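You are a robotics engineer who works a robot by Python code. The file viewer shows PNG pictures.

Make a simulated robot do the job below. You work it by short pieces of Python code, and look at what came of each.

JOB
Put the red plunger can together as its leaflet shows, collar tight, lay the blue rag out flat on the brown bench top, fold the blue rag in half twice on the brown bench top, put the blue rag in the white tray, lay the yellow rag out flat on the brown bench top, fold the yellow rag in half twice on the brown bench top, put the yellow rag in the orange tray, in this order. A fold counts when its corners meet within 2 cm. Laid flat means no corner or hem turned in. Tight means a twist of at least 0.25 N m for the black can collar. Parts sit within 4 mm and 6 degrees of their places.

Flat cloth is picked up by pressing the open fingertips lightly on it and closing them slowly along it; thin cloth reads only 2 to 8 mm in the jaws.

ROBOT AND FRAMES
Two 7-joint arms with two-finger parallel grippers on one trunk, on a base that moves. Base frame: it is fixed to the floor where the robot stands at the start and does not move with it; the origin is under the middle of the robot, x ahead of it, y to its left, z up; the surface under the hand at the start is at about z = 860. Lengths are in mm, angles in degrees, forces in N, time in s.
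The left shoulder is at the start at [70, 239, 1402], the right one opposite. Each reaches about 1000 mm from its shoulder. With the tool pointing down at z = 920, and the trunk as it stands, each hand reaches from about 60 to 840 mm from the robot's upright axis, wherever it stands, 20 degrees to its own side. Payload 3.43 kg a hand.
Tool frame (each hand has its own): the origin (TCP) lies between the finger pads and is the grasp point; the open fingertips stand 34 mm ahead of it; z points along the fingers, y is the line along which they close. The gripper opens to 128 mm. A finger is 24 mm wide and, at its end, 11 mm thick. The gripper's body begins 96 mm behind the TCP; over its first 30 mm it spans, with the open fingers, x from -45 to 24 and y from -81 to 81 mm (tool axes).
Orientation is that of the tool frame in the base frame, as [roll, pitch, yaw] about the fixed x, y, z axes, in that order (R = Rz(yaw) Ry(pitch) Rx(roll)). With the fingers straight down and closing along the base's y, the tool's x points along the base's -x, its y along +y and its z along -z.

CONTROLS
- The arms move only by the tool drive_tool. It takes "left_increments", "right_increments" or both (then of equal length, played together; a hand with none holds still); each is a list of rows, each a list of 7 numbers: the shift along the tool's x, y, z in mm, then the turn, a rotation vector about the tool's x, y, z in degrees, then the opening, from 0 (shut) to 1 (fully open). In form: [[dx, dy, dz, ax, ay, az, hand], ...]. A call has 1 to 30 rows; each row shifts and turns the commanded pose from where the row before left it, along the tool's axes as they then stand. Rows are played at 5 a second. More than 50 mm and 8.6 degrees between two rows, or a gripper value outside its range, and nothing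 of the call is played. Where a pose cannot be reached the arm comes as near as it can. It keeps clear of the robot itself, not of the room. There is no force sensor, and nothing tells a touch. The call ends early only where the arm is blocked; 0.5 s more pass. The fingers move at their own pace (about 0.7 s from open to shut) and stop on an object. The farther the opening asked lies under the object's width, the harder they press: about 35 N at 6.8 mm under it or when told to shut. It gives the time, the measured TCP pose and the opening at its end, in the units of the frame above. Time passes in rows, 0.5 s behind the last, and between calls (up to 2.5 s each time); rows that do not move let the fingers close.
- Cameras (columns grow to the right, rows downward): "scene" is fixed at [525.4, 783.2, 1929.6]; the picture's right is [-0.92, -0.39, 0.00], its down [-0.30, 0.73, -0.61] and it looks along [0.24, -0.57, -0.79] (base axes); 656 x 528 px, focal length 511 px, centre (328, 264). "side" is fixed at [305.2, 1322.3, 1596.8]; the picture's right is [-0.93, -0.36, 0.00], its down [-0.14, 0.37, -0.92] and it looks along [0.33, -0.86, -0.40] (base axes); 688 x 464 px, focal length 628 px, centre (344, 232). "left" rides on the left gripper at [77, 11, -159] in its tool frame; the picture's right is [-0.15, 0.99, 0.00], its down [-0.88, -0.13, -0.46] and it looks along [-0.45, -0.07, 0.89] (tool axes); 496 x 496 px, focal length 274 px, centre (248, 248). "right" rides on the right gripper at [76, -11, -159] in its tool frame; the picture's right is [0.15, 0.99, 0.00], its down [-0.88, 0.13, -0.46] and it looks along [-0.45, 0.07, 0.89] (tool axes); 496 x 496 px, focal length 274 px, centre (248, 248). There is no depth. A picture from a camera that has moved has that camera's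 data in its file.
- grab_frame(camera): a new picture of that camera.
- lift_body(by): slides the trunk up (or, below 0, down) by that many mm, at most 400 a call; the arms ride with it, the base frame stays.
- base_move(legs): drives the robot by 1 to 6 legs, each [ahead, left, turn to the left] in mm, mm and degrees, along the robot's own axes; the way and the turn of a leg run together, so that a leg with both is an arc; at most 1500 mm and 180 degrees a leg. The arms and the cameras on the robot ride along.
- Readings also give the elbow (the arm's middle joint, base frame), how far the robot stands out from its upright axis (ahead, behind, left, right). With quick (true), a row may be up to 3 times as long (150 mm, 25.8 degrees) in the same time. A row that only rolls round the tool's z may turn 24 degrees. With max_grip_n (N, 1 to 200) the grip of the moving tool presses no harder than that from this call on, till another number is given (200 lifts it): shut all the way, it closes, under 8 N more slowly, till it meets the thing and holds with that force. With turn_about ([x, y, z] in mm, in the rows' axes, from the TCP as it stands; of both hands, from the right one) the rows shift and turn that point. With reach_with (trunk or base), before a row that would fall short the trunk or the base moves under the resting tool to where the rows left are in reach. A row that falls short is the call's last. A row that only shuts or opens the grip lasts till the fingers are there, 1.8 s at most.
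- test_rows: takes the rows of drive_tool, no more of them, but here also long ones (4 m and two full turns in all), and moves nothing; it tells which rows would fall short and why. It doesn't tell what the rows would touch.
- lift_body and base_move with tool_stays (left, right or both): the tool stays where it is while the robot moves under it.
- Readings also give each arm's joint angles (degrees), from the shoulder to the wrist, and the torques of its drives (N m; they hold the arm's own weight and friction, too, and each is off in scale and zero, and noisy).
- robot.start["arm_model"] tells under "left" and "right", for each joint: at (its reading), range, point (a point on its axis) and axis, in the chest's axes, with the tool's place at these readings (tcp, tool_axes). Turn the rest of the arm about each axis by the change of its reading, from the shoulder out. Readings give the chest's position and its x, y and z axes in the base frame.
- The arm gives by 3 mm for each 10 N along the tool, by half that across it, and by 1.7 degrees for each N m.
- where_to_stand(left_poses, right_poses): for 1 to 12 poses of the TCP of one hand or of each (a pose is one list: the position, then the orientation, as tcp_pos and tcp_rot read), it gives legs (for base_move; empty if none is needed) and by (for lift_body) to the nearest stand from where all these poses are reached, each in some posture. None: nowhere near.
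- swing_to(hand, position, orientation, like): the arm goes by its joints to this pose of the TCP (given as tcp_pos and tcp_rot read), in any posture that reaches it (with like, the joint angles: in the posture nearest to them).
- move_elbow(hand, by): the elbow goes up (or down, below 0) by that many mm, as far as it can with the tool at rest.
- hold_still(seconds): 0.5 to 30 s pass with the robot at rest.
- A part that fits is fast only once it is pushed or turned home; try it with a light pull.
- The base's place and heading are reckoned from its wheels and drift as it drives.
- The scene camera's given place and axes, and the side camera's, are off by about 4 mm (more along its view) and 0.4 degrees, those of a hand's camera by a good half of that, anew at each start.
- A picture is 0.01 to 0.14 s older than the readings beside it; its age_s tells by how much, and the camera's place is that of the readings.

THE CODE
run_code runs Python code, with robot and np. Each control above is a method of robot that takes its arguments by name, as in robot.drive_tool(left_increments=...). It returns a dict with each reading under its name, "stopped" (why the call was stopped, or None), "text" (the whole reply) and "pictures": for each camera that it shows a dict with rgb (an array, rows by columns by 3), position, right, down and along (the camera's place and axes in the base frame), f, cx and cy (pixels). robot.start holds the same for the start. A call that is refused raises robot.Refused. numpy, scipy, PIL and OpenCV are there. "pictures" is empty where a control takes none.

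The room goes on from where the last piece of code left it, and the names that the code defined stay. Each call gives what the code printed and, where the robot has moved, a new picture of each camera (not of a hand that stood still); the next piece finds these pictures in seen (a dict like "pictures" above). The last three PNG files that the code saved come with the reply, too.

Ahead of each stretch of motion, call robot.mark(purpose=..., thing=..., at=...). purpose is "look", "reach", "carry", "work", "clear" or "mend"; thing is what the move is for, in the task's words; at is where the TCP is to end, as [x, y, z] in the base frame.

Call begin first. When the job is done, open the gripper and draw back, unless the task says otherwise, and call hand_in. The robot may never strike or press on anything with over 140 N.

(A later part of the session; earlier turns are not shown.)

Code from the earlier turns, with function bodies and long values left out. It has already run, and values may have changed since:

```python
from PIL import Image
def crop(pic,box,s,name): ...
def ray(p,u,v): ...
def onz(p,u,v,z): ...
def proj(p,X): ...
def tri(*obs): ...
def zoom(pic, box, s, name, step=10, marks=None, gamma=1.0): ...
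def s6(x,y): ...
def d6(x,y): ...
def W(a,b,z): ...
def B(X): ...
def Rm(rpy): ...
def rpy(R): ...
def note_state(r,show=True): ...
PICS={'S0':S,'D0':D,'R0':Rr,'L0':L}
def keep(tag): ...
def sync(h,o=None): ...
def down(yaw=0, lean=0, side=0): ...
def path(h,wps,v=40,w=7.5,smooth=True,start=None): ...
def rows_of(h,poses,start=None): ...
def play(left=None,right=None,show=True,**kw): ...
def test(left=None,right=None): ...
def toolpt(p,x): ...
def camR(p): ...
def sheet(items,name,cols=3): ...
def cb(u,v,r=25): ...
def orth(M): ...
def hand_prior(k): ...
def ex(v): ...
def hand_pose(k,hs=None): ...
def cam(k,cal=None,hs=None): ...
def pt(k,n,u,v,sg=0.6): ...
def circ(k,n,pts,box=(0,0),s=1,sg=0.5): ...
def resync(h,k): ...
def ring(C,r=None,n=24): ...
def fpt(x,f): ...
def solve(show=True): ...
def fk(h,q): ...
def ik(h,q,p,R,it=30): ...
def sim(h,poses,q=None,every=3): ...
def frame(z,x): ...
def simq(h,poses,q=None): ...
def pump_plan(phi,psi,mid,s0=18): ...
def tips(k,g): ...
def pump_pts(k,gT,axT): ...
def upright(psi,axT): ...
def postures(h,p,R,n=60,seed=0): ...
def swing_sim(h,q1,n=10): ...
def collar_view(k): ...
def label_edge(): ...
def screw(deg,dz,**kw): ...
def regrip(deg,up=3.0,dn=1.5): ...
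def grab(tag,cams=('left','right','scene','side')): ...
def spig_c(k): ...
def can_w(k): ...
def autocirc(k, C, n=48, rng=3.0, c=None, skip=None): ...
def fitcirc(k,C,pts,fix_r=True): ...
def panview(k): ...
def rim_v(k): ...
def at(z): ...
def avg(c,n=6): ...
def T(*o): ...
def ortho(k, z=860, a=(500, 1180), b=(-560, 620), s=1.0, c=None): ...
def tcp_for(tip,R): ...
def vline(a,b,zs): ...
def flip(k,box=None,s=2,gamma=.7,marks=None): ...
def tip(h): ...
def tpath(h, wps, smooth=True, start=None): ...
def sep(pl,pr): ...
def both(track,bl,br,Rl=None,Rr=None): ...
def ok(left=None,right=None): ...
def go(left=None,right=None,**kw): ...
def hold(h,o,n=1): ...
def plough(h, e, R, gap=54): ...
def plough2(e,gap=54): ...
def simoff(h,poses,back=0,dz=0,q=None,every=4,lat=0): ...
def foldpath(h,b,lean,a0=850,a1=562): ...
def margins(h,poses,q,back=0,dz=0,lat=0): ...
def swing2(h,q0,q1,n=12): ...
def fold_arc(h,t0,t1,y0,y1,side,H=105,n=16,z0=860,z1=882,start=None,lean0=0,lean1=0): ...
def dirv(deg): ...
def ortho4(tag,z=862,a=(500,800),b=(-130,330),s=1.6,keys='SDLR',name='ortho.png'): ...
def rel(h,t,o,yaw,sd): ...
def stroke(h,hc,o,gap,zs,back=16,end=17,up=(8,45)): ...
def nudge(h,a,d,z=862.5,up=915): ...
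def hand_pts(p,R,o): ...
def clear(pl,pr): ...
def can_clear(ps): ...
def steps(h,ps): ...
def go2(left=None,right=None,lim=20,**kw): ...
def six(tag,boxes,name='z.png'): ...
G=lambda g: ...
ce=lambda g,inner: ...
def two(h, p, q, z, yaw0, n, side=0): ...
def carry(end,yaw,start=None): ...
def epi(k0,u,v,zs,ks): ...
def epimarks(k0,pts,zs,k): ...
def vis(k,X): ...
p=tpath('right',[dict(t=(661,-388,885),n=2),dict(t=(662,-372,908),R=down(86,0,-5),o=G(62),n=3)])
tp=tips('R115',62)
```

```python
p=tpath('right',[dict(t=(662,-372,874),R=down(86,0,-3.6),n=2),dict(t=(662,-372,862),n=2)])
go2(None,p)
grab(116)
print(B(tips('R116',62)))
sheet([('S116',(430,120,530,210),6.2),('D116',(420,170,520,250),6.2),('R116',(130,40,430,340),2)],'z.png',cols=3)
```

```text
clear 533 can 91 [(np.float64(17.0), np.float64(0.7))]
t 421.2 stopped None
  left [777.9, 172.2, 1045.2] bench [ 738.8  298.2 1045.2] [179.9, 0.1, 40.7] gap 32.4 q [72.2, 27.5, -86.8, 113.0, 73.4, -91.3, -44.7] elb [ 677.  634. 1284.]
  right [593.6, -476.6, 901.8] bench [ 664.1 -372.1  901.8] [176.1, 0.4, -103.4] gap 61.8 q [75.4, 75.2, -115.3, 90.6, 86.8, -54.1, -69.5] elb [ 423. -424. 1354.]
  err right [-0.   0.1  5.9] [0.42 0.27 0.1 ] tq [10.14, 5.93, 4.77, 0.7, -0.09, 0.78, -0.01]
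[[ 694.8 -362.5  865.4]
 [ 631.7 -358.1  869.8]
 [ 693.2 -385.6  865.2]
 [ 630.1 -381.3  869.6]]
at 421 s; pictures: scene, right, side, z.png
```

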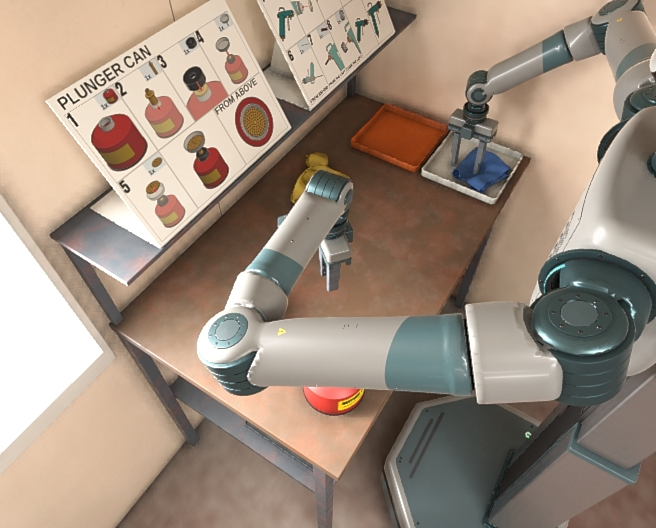

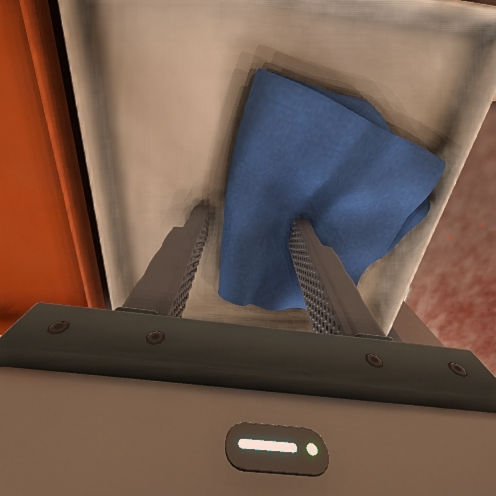

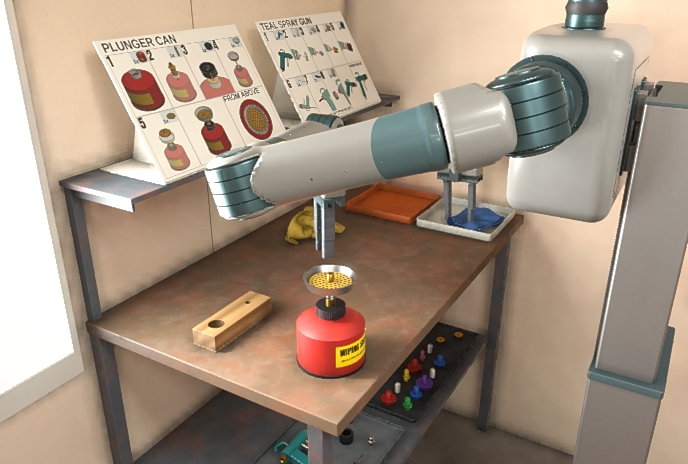

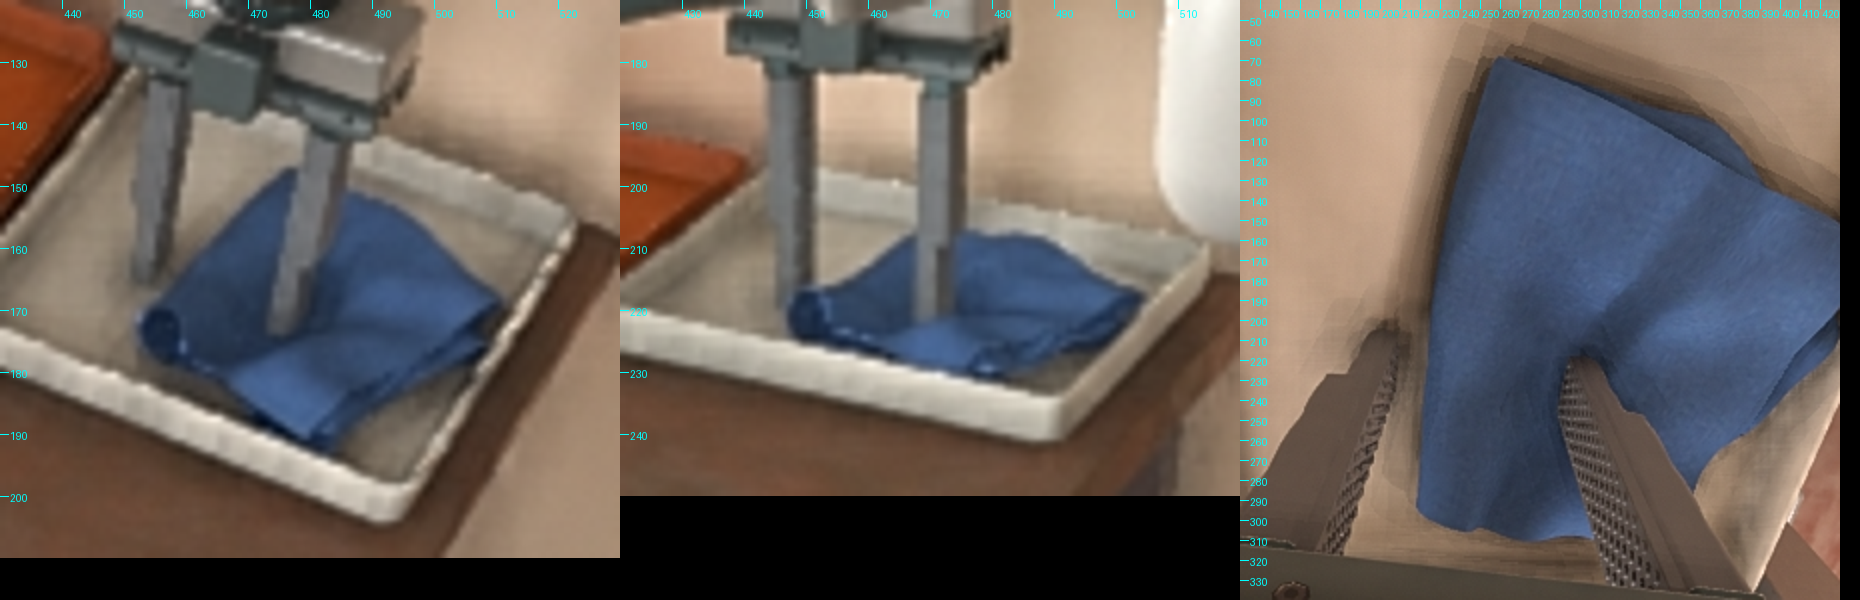

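```python
p=tpath('right',[dict(t=(661,-372,863.5),R=down(86,0,-6.3),o=G(60),n=1),dict(t=(649,-371,863.5),R=down(86,0,-9.5),o=G(36),n=4),dict(t=(638,-370.3,864),R=down(86,0,-14),o=G(14),n=4),dict(t=(635,-370,865),R=down(86,0,-15),o=0,n=2)],smooth=False)
go2(None,p)
grab(117)
sheet([('S117',(430,120,530,210),6.2),('D117',(420,170,520,250),6.2),('R117',(130,40,430,340),2)],'z.png',cols=3)
```

```text
clear 532 can 91 [(np.float64(2.5), np.float64(2.7))]
t 424.0 stopped None
  left [778.3, 171.0, 1045.0] bench [ 739.4  297.1 1045. ] [-180.0, 0.1, 40.7] gap 32.4 q [72.3, 27.4, -86.8, 112.9, 73.5, -91.3, -44.7] elb [ 673.  633. 1284.]
  right [578.0, -471.1, 901.5] bench [ 647.8 -369.2  901.5] [165.0, 0.2, -103.6] gap 6.2 q [75.1, 71.6, -115.2, 85.5, 93.3, -64.5, -73.5] elb [ 444. -410. 1347.]
  err right [4.  1.4 3.7] [ 0.2  -0.01 -0.1 ] tq [10.58, 8.56, 3.16, -0.58, -0.19, 0.01, 0.01]
at 424 s; pictures: scene, right, side, z.png
```

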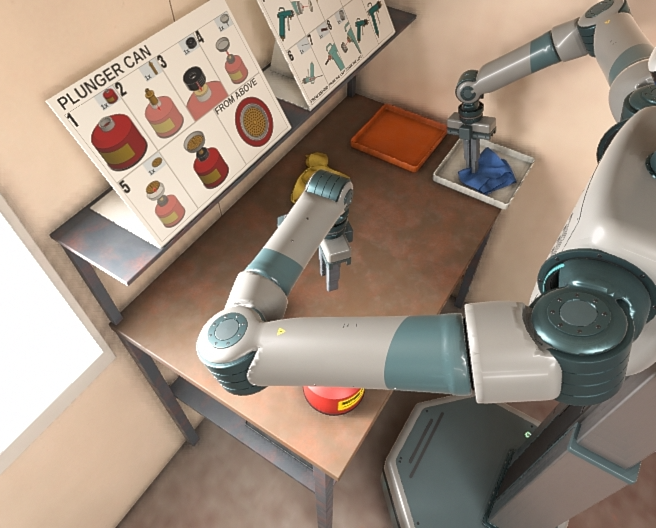

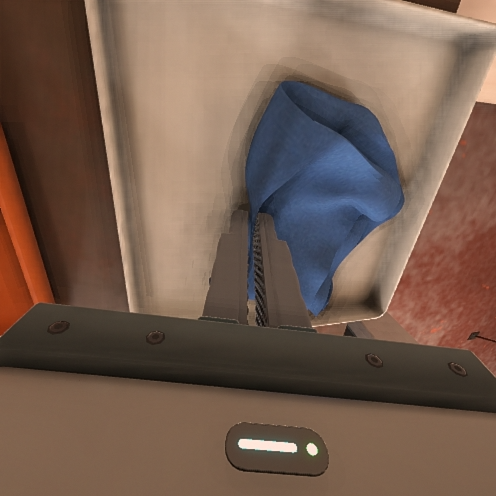

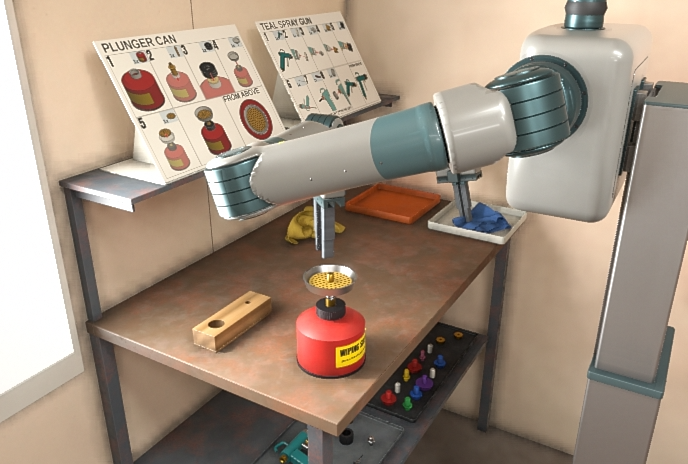

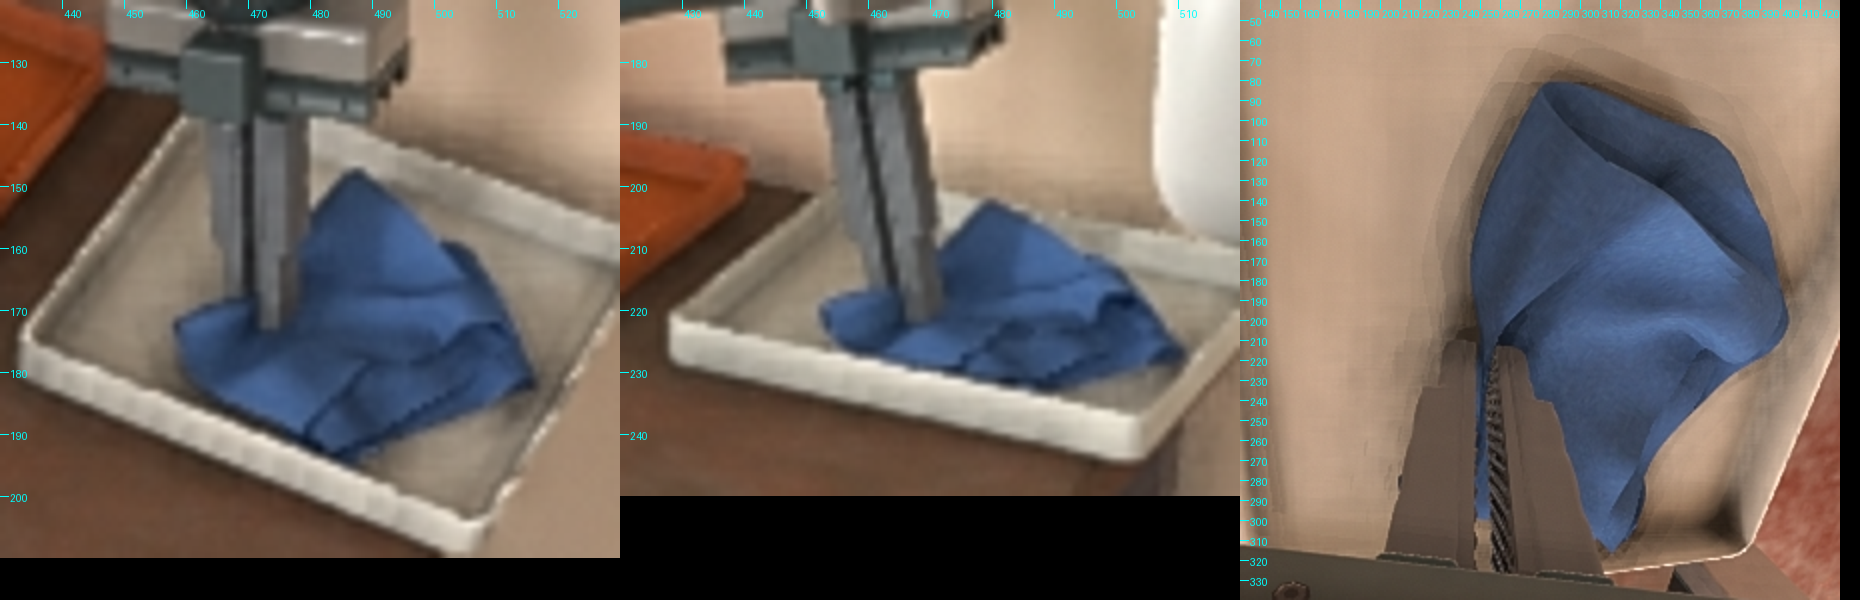

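```python
o=Image.new('RGB',(1860,1020))
o.paste(ortho('S116',882,a=(460,800),b=(-550,-240),s=3),(0,0));o.paste(ortho('S117',882,a=(460,800),b=(-550,-240),s=3),(930,0));o.save('z.png')
o=Image.new('RGB',(1860,1020))
o.paste(ortho('R116',882,a=(460,800),b=(-550,-240),s=3),(0,0));o.paste(ortho('R117',882,a=(460,800),b=(-550,-240),s=3),(930,0));o.save('z2.png')
print(B(tips('R117',6.2)))
```

```text
[[ 643.4 -358.3  867.8]
 [ 636.  -357.8  869.8]
 [ 641.7 -381.5  867.8]
 [ 634.4 -381.   869.8]]
at 424 s; pictures: z.png, z2.png
```

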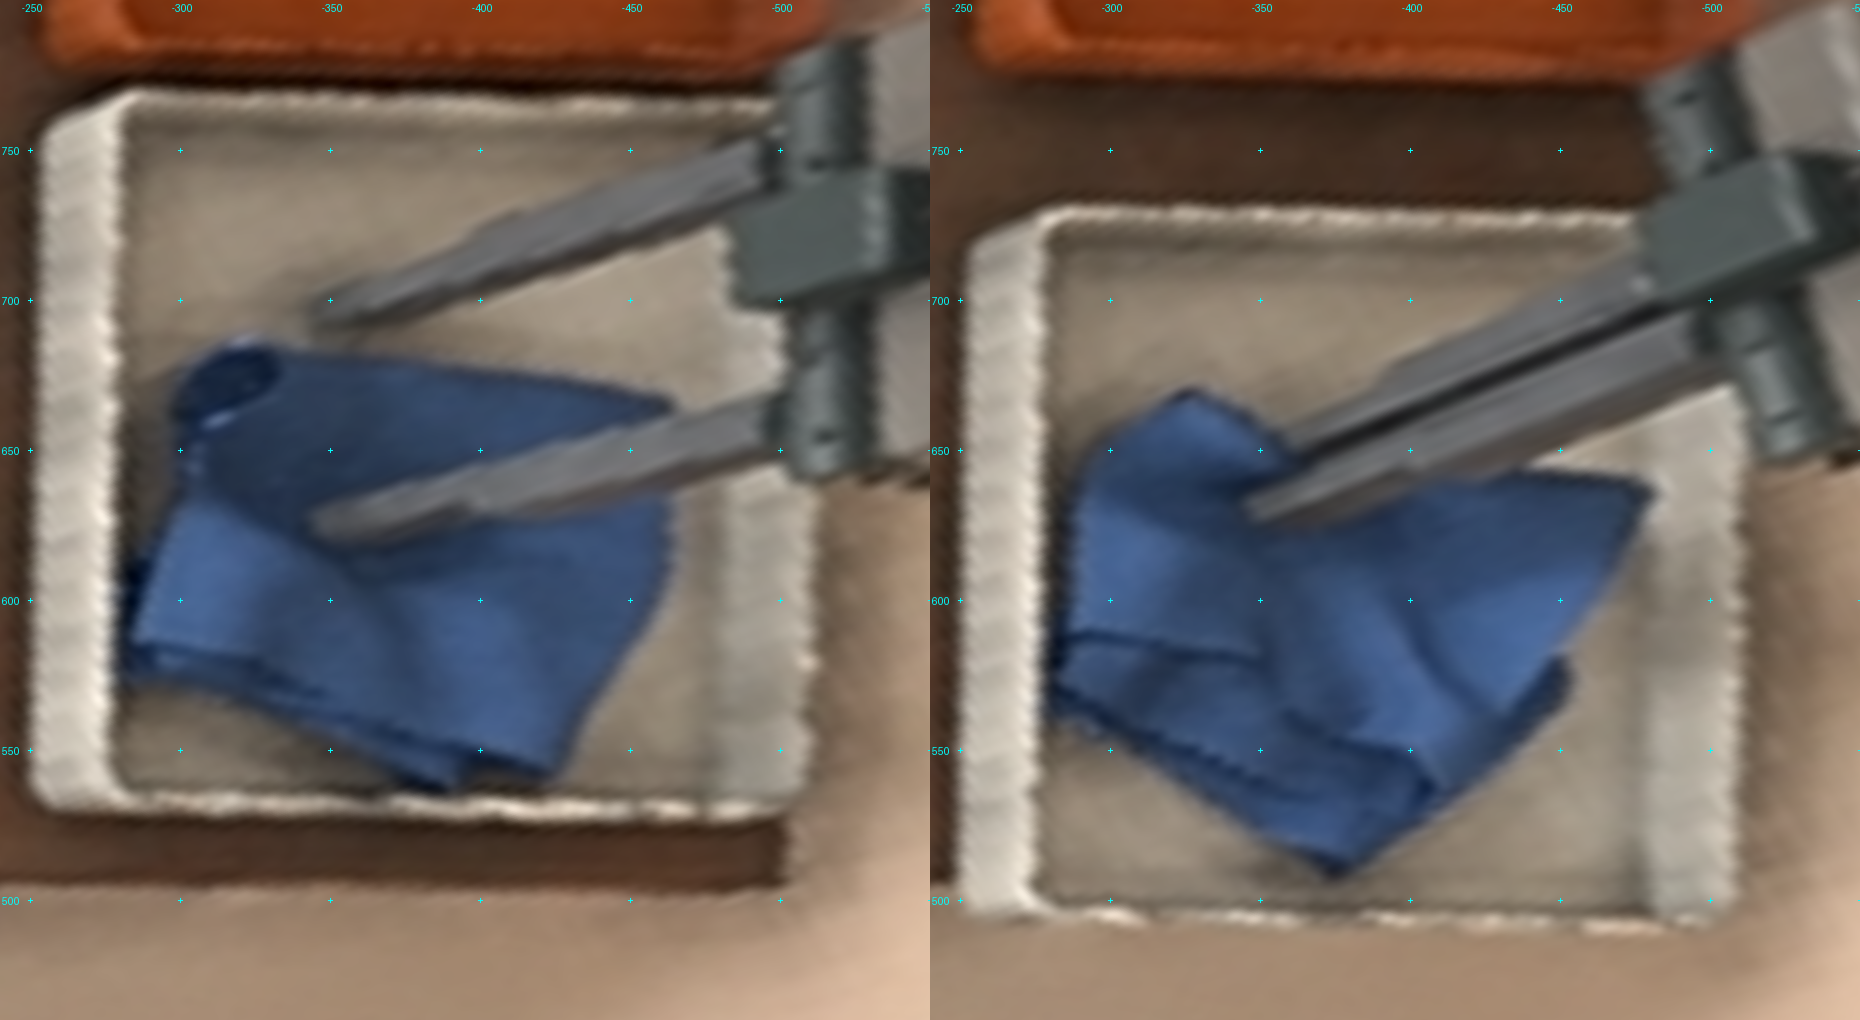

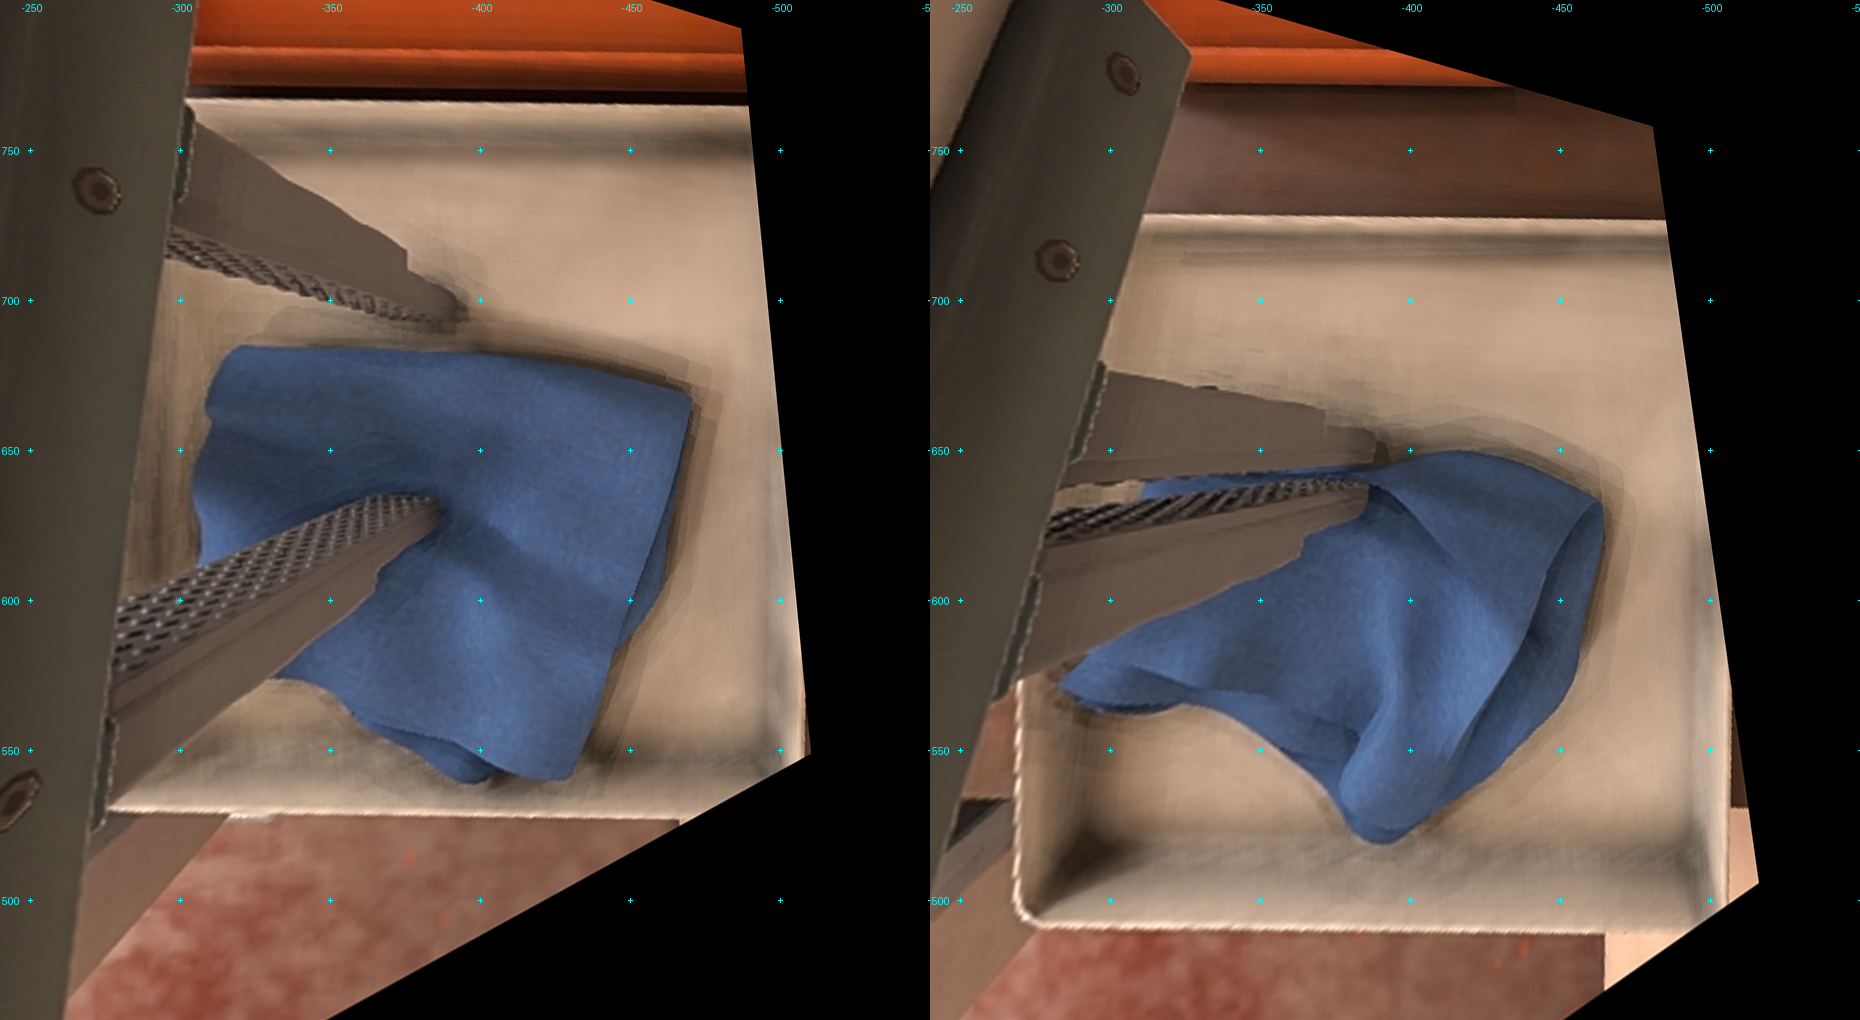

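```python
robot.mark(purpose='mend',thing='white tray',at=list(W(738,-388,906)))
p=tpath('right',[dict(t=(645,-372,873),R=down(87,0,-12),n=1),dict(t=(700,-388,872),R=down(90),n=4),dict(t=(736,-388,872),n=4)])
go2(None,p)
grab(118)
o=Image.new('RGB',(1860,1020))
o.paste(ortho('S118',882,a=(460,800),b=(-550,-240),s=3),(0,0));o.paste(ortho('R118',882,a=(460,800),b=(-550,-240),s=3),(930,0));o.save('z.png')
```

```text
clear 532 can 91 [(np.float64(12.6), np.float64(3.1))]
t 426.3 stopped None
  left [778.2, 170.7, 1045.1] bench [ 739.4  296.8 1045.1] [-180.0, 0.1, 40.7] gap 32.4 q [72.4, 27.5, -86.7, 113.0, 73.6, -91.4, -44.6] elb [ 675.  633. 1282.]
  right [661.2, -503.8, 907.5] bench [ 735.3 -387.8  907.5] [179.5, 0.1, -99.6] gap 4.6 q [76.5, 69.5, -113.5, 80.3, 91.4, -53.9, -78.9] elb [ 460. -406. 1346.]
  err right [-0.7  0.2  1.5] [ 0.1  0.5 -0.1] tq [16.48, 5.8, 7.3, -0.64, -0.24, 0.84, 0.03]
at 426 s; pictures: scene, right, side, z.png
```

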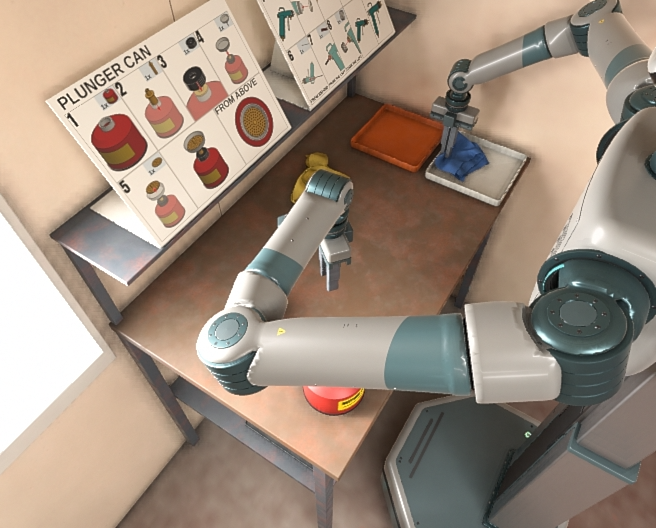

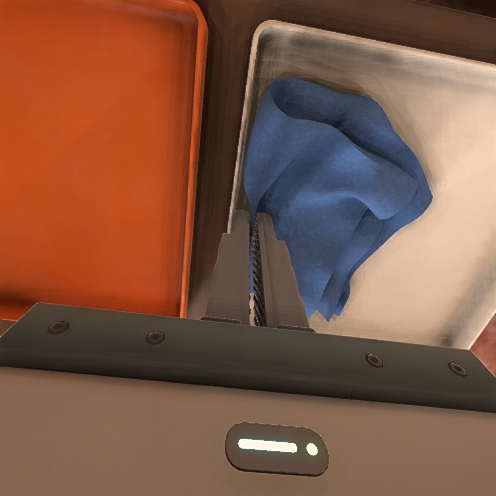

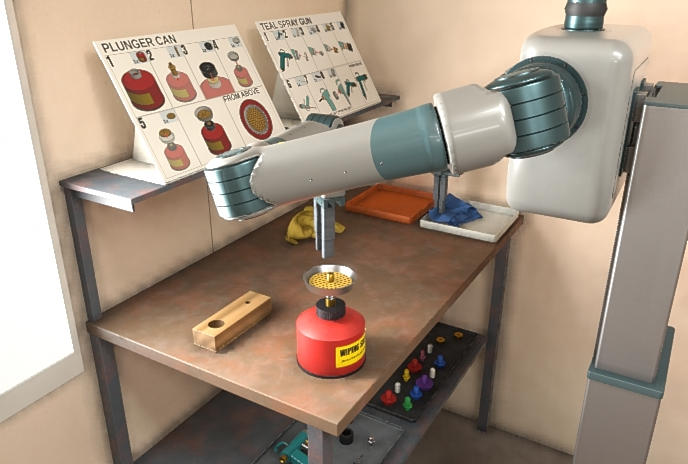

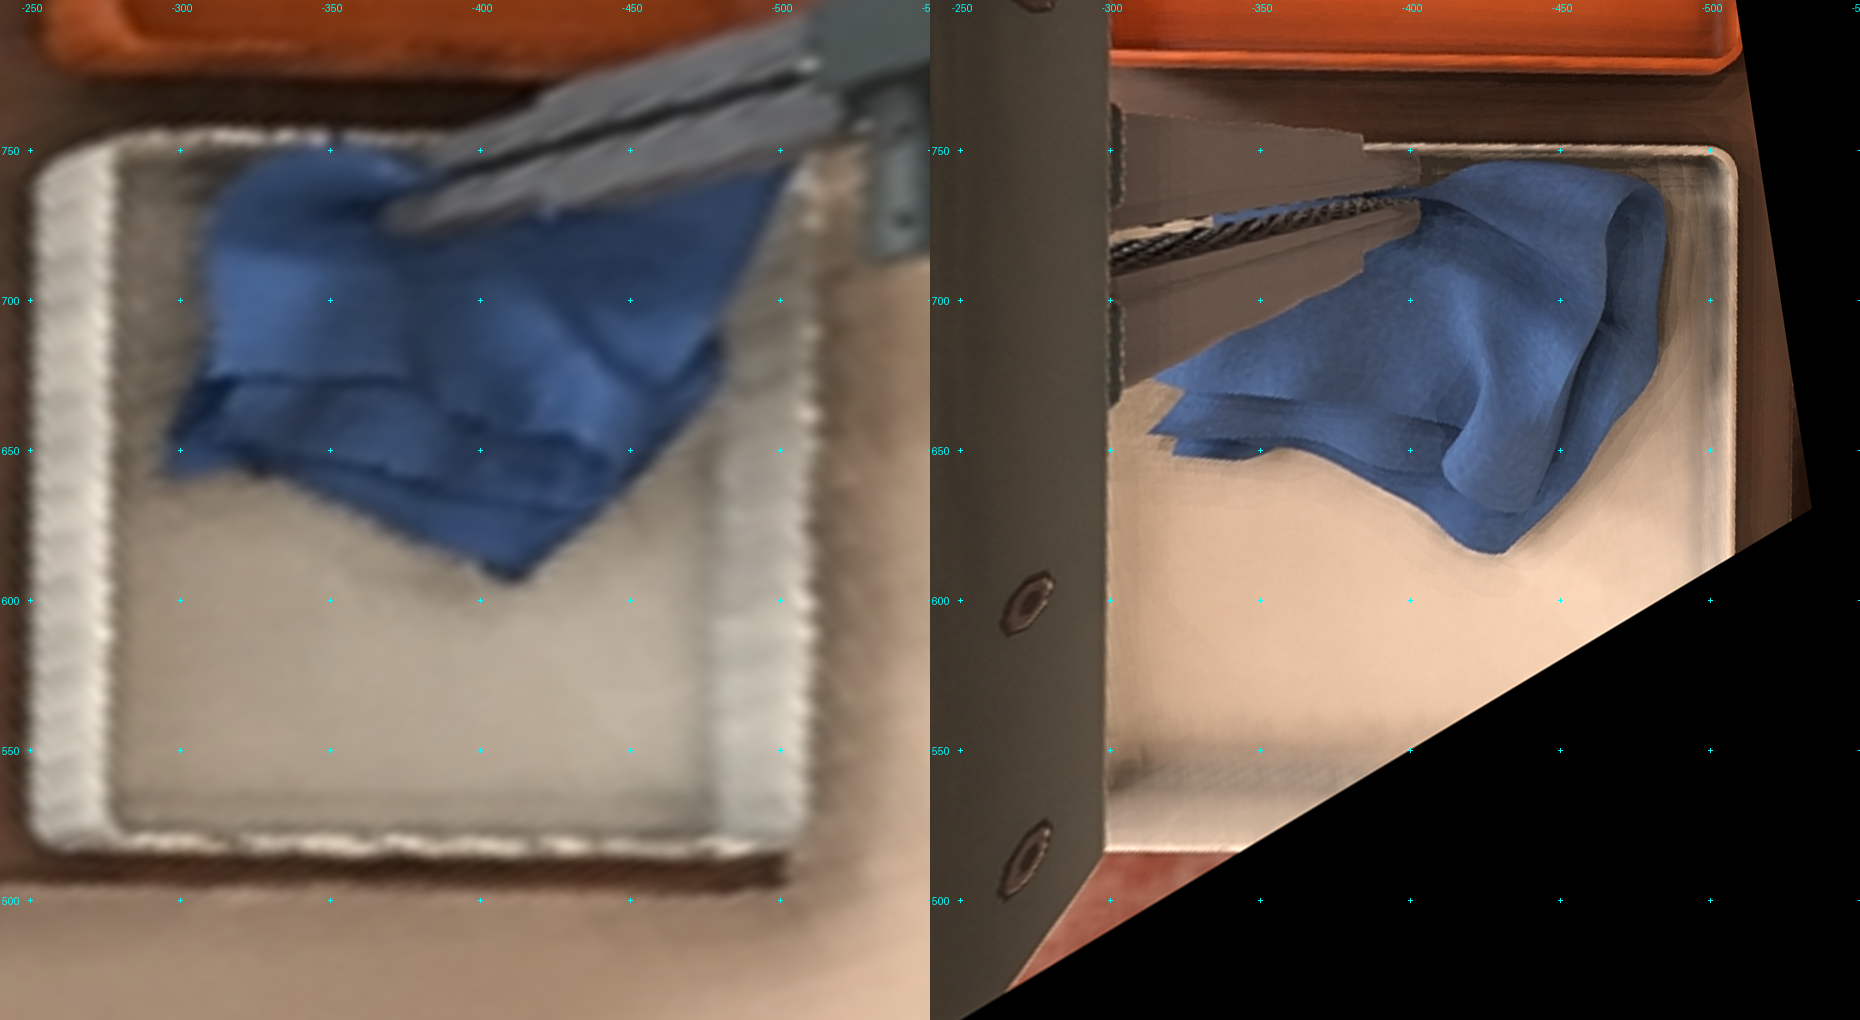

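```python
p=tpath('right',[dict(t=(748,-388,872),n=2),dict(t=(748,-388,872),n=1)],smooth=False)
go2(None,p)
robot.mark(purpose='mend',thing='blue rag',at=list(W(680,-300,1070)))
p=tpath('right',[dict(t=(728,-386,905),n=2),dict(t=(690,-370,985),n=3),dict(t=(680,-300,1035),R=down(80),n=3)])
go2(None,p)
grab(119)
sheet([('S119',(410,90,530,210),5.2),('D119',(400,140,520,250),5.2),('R119',(110,60,410,340),2)],'z.png',cols=3)
ortho('S119',882,a=(460,800),b=(-550,-240),s=2).save('z2.png')
```

```text
clear 542 can 91 [(np.float64(6.0), np.float64(0.0))]
t 427.3 stopped None
  left [777.8, 170.9, 1045.2] bench [ 738.9  296.9 1045.2] [-180.0, 0.1, 40.7] gap 32.4 q [72.4, 27.5, -86.7, 113.0, 73.6, -91.4, -44.6] elb [ 675.  631. 1284.]
  right [674.0, -505.8, 908.1] bench [ 748.2 -387.6  908.1] [179.7, 0.3, -99.7] gap 3.6 q [76.1, 68.2, -112.8, 77.9, 92.8, -54.1, -80.3] elb [ 473. -402. 1343.]
  err right [0.2 0.4 2.1] [ 0.3  0.3 -0.2] tq [16.4, 6.57, 6.64, -1.61, -0.34, 1.13, -0.12]
clear 462 can 91 [(np.float64(30.0), np.float64(3.3))]
t 429.7 stopped None
  left [778.1, 170.7, 1045.0] bench [ 739.3  296.8 1045. ] [-180.0, 0.1, 40.7] gap 32.4 q [72.2, 27.5, -86.8, 112.9, 73.3, -91.2, -44.7] elb [ 676.  631. 1286.]
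  right [621.4, -408.5, 1069.6] bench [ 680.3 -300.3 1069.6] [-179.9, 0.1, -109.4] gap 3.5 q [89.7, 82.5, -105.2, 112.5, 83.8, -75.5, -49.7] elb [ 381. -433. 1395.]
  err right [ 0.3 -0.3  0.6] [ 0.08 -0.12  0.1 ] tq [13.53, 1.79, 9.63, 0.29, -0.01, 0.06, 0.04]
at 431 s; pictures: scene, right, side, z.png, z2.png
```

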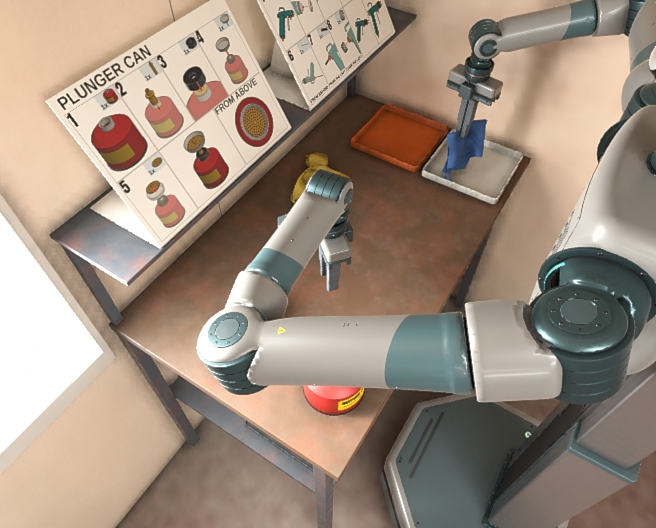

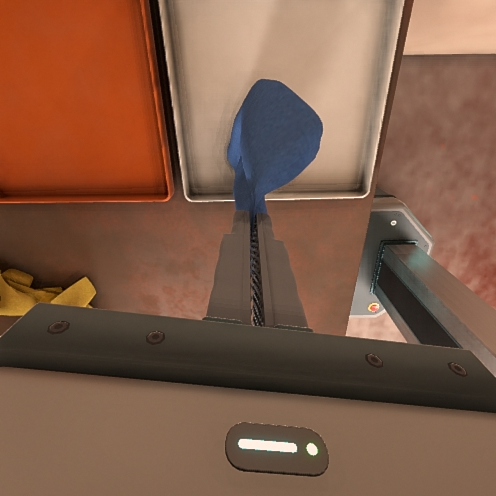

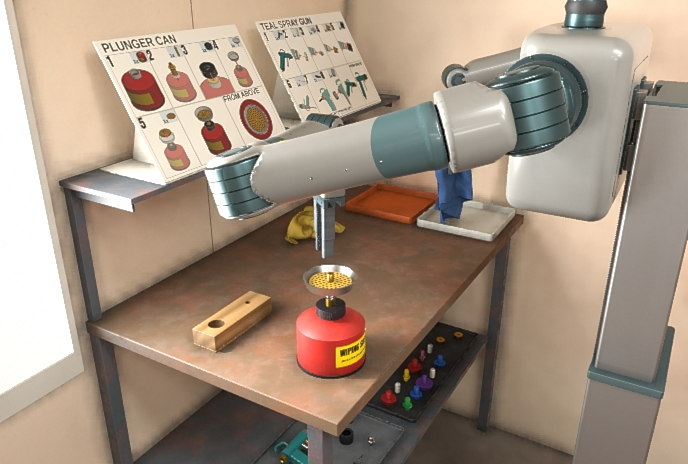

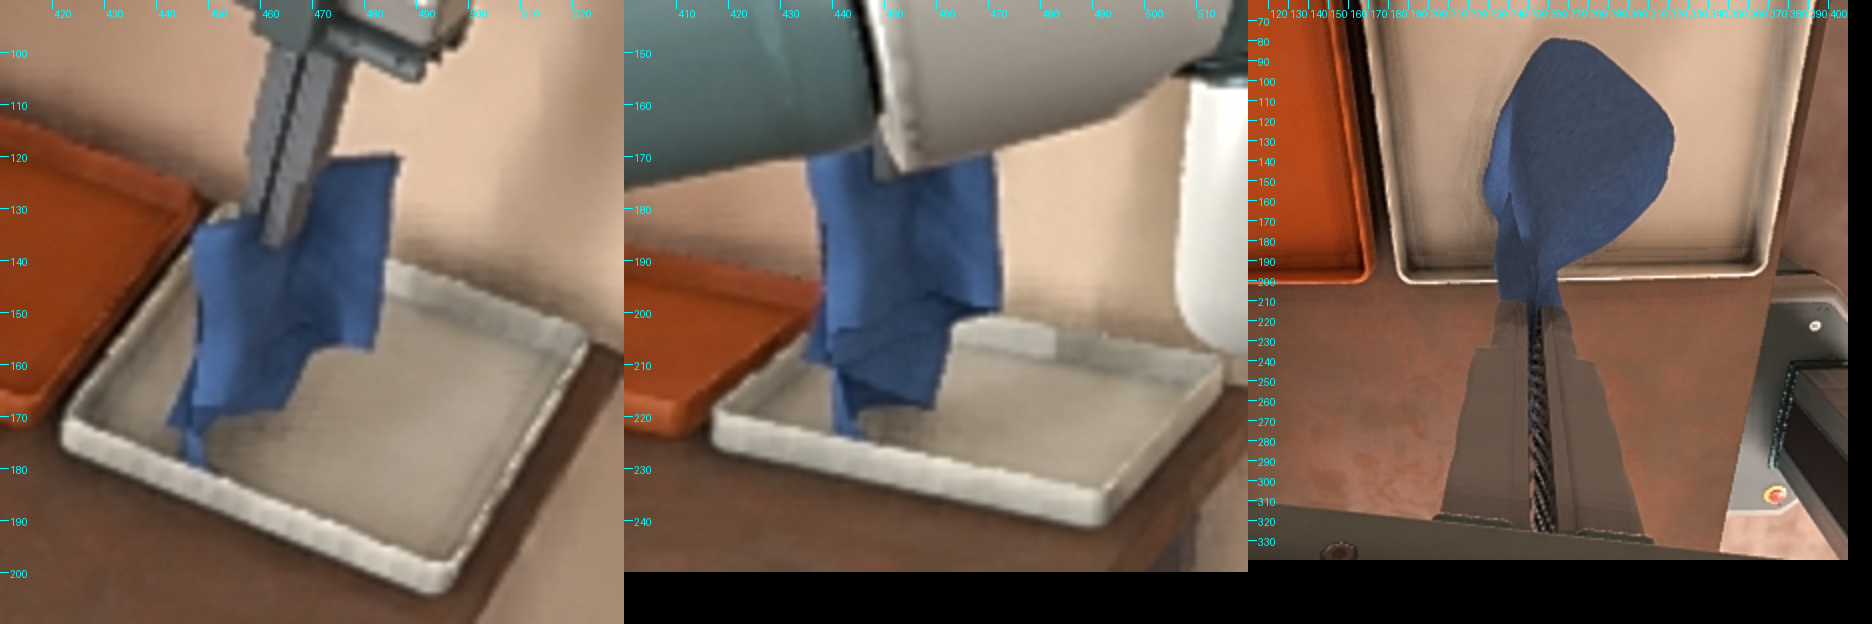

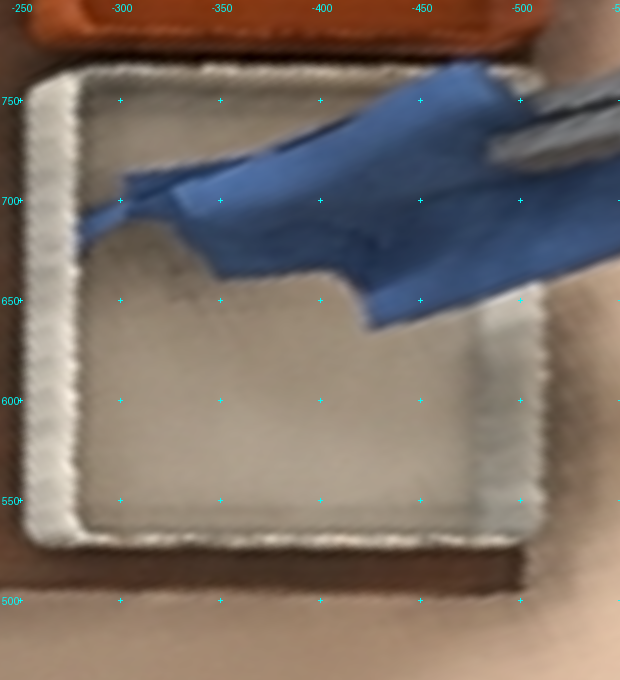

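```python
for u,v in[(407,10),(385,120),(367,215),(352,305)]: print('edge',B(onz(cam('R119'),u,v,858.3)))
zoom(PICS['R119'],(300,0,450,340),4,'z2.png')
print('lowest',T(('S119',449,180),('D119',445,224)))
print('C?',T(('S119',442,171.5),('D119',434.5,209)))
print('Ctop',T(('S119',447,168),('D119',440,203)))
print('A1',T(('S119',465,168),('D119',459.5,218)))
print('A2',T(('S119',482,157),('D119',472.5,199.5)))
sheet([('S119',(430,110,500,190),11),('D119',(420,155,490,235),11)],'z.png',cols=2)
```

```text
edge [ 513.2 -466.3  858.3]
edge [ 515.  -362.4  858.3]
edge [ 515.7 -240.2  858.3]
edge [513.1 -79.3 858.3]
lowest (array([ 677.7, -279.3,  883.9]), [1.9, 1.9])
C? (array([ 694. , -234.4,  943.8]), [0.4, 0.4])
Ctop (array([ 679.7, -232.2,  965.4]), [1.6, 1.6])
A1 (array([ 660. , -357.7,  879.2]), [0.8, 0.8])
A2 (array([ 618.5, -341.5,  952.5]), [0.1, 0.1])
at 431 s; pictures: z2.png, z.png
```

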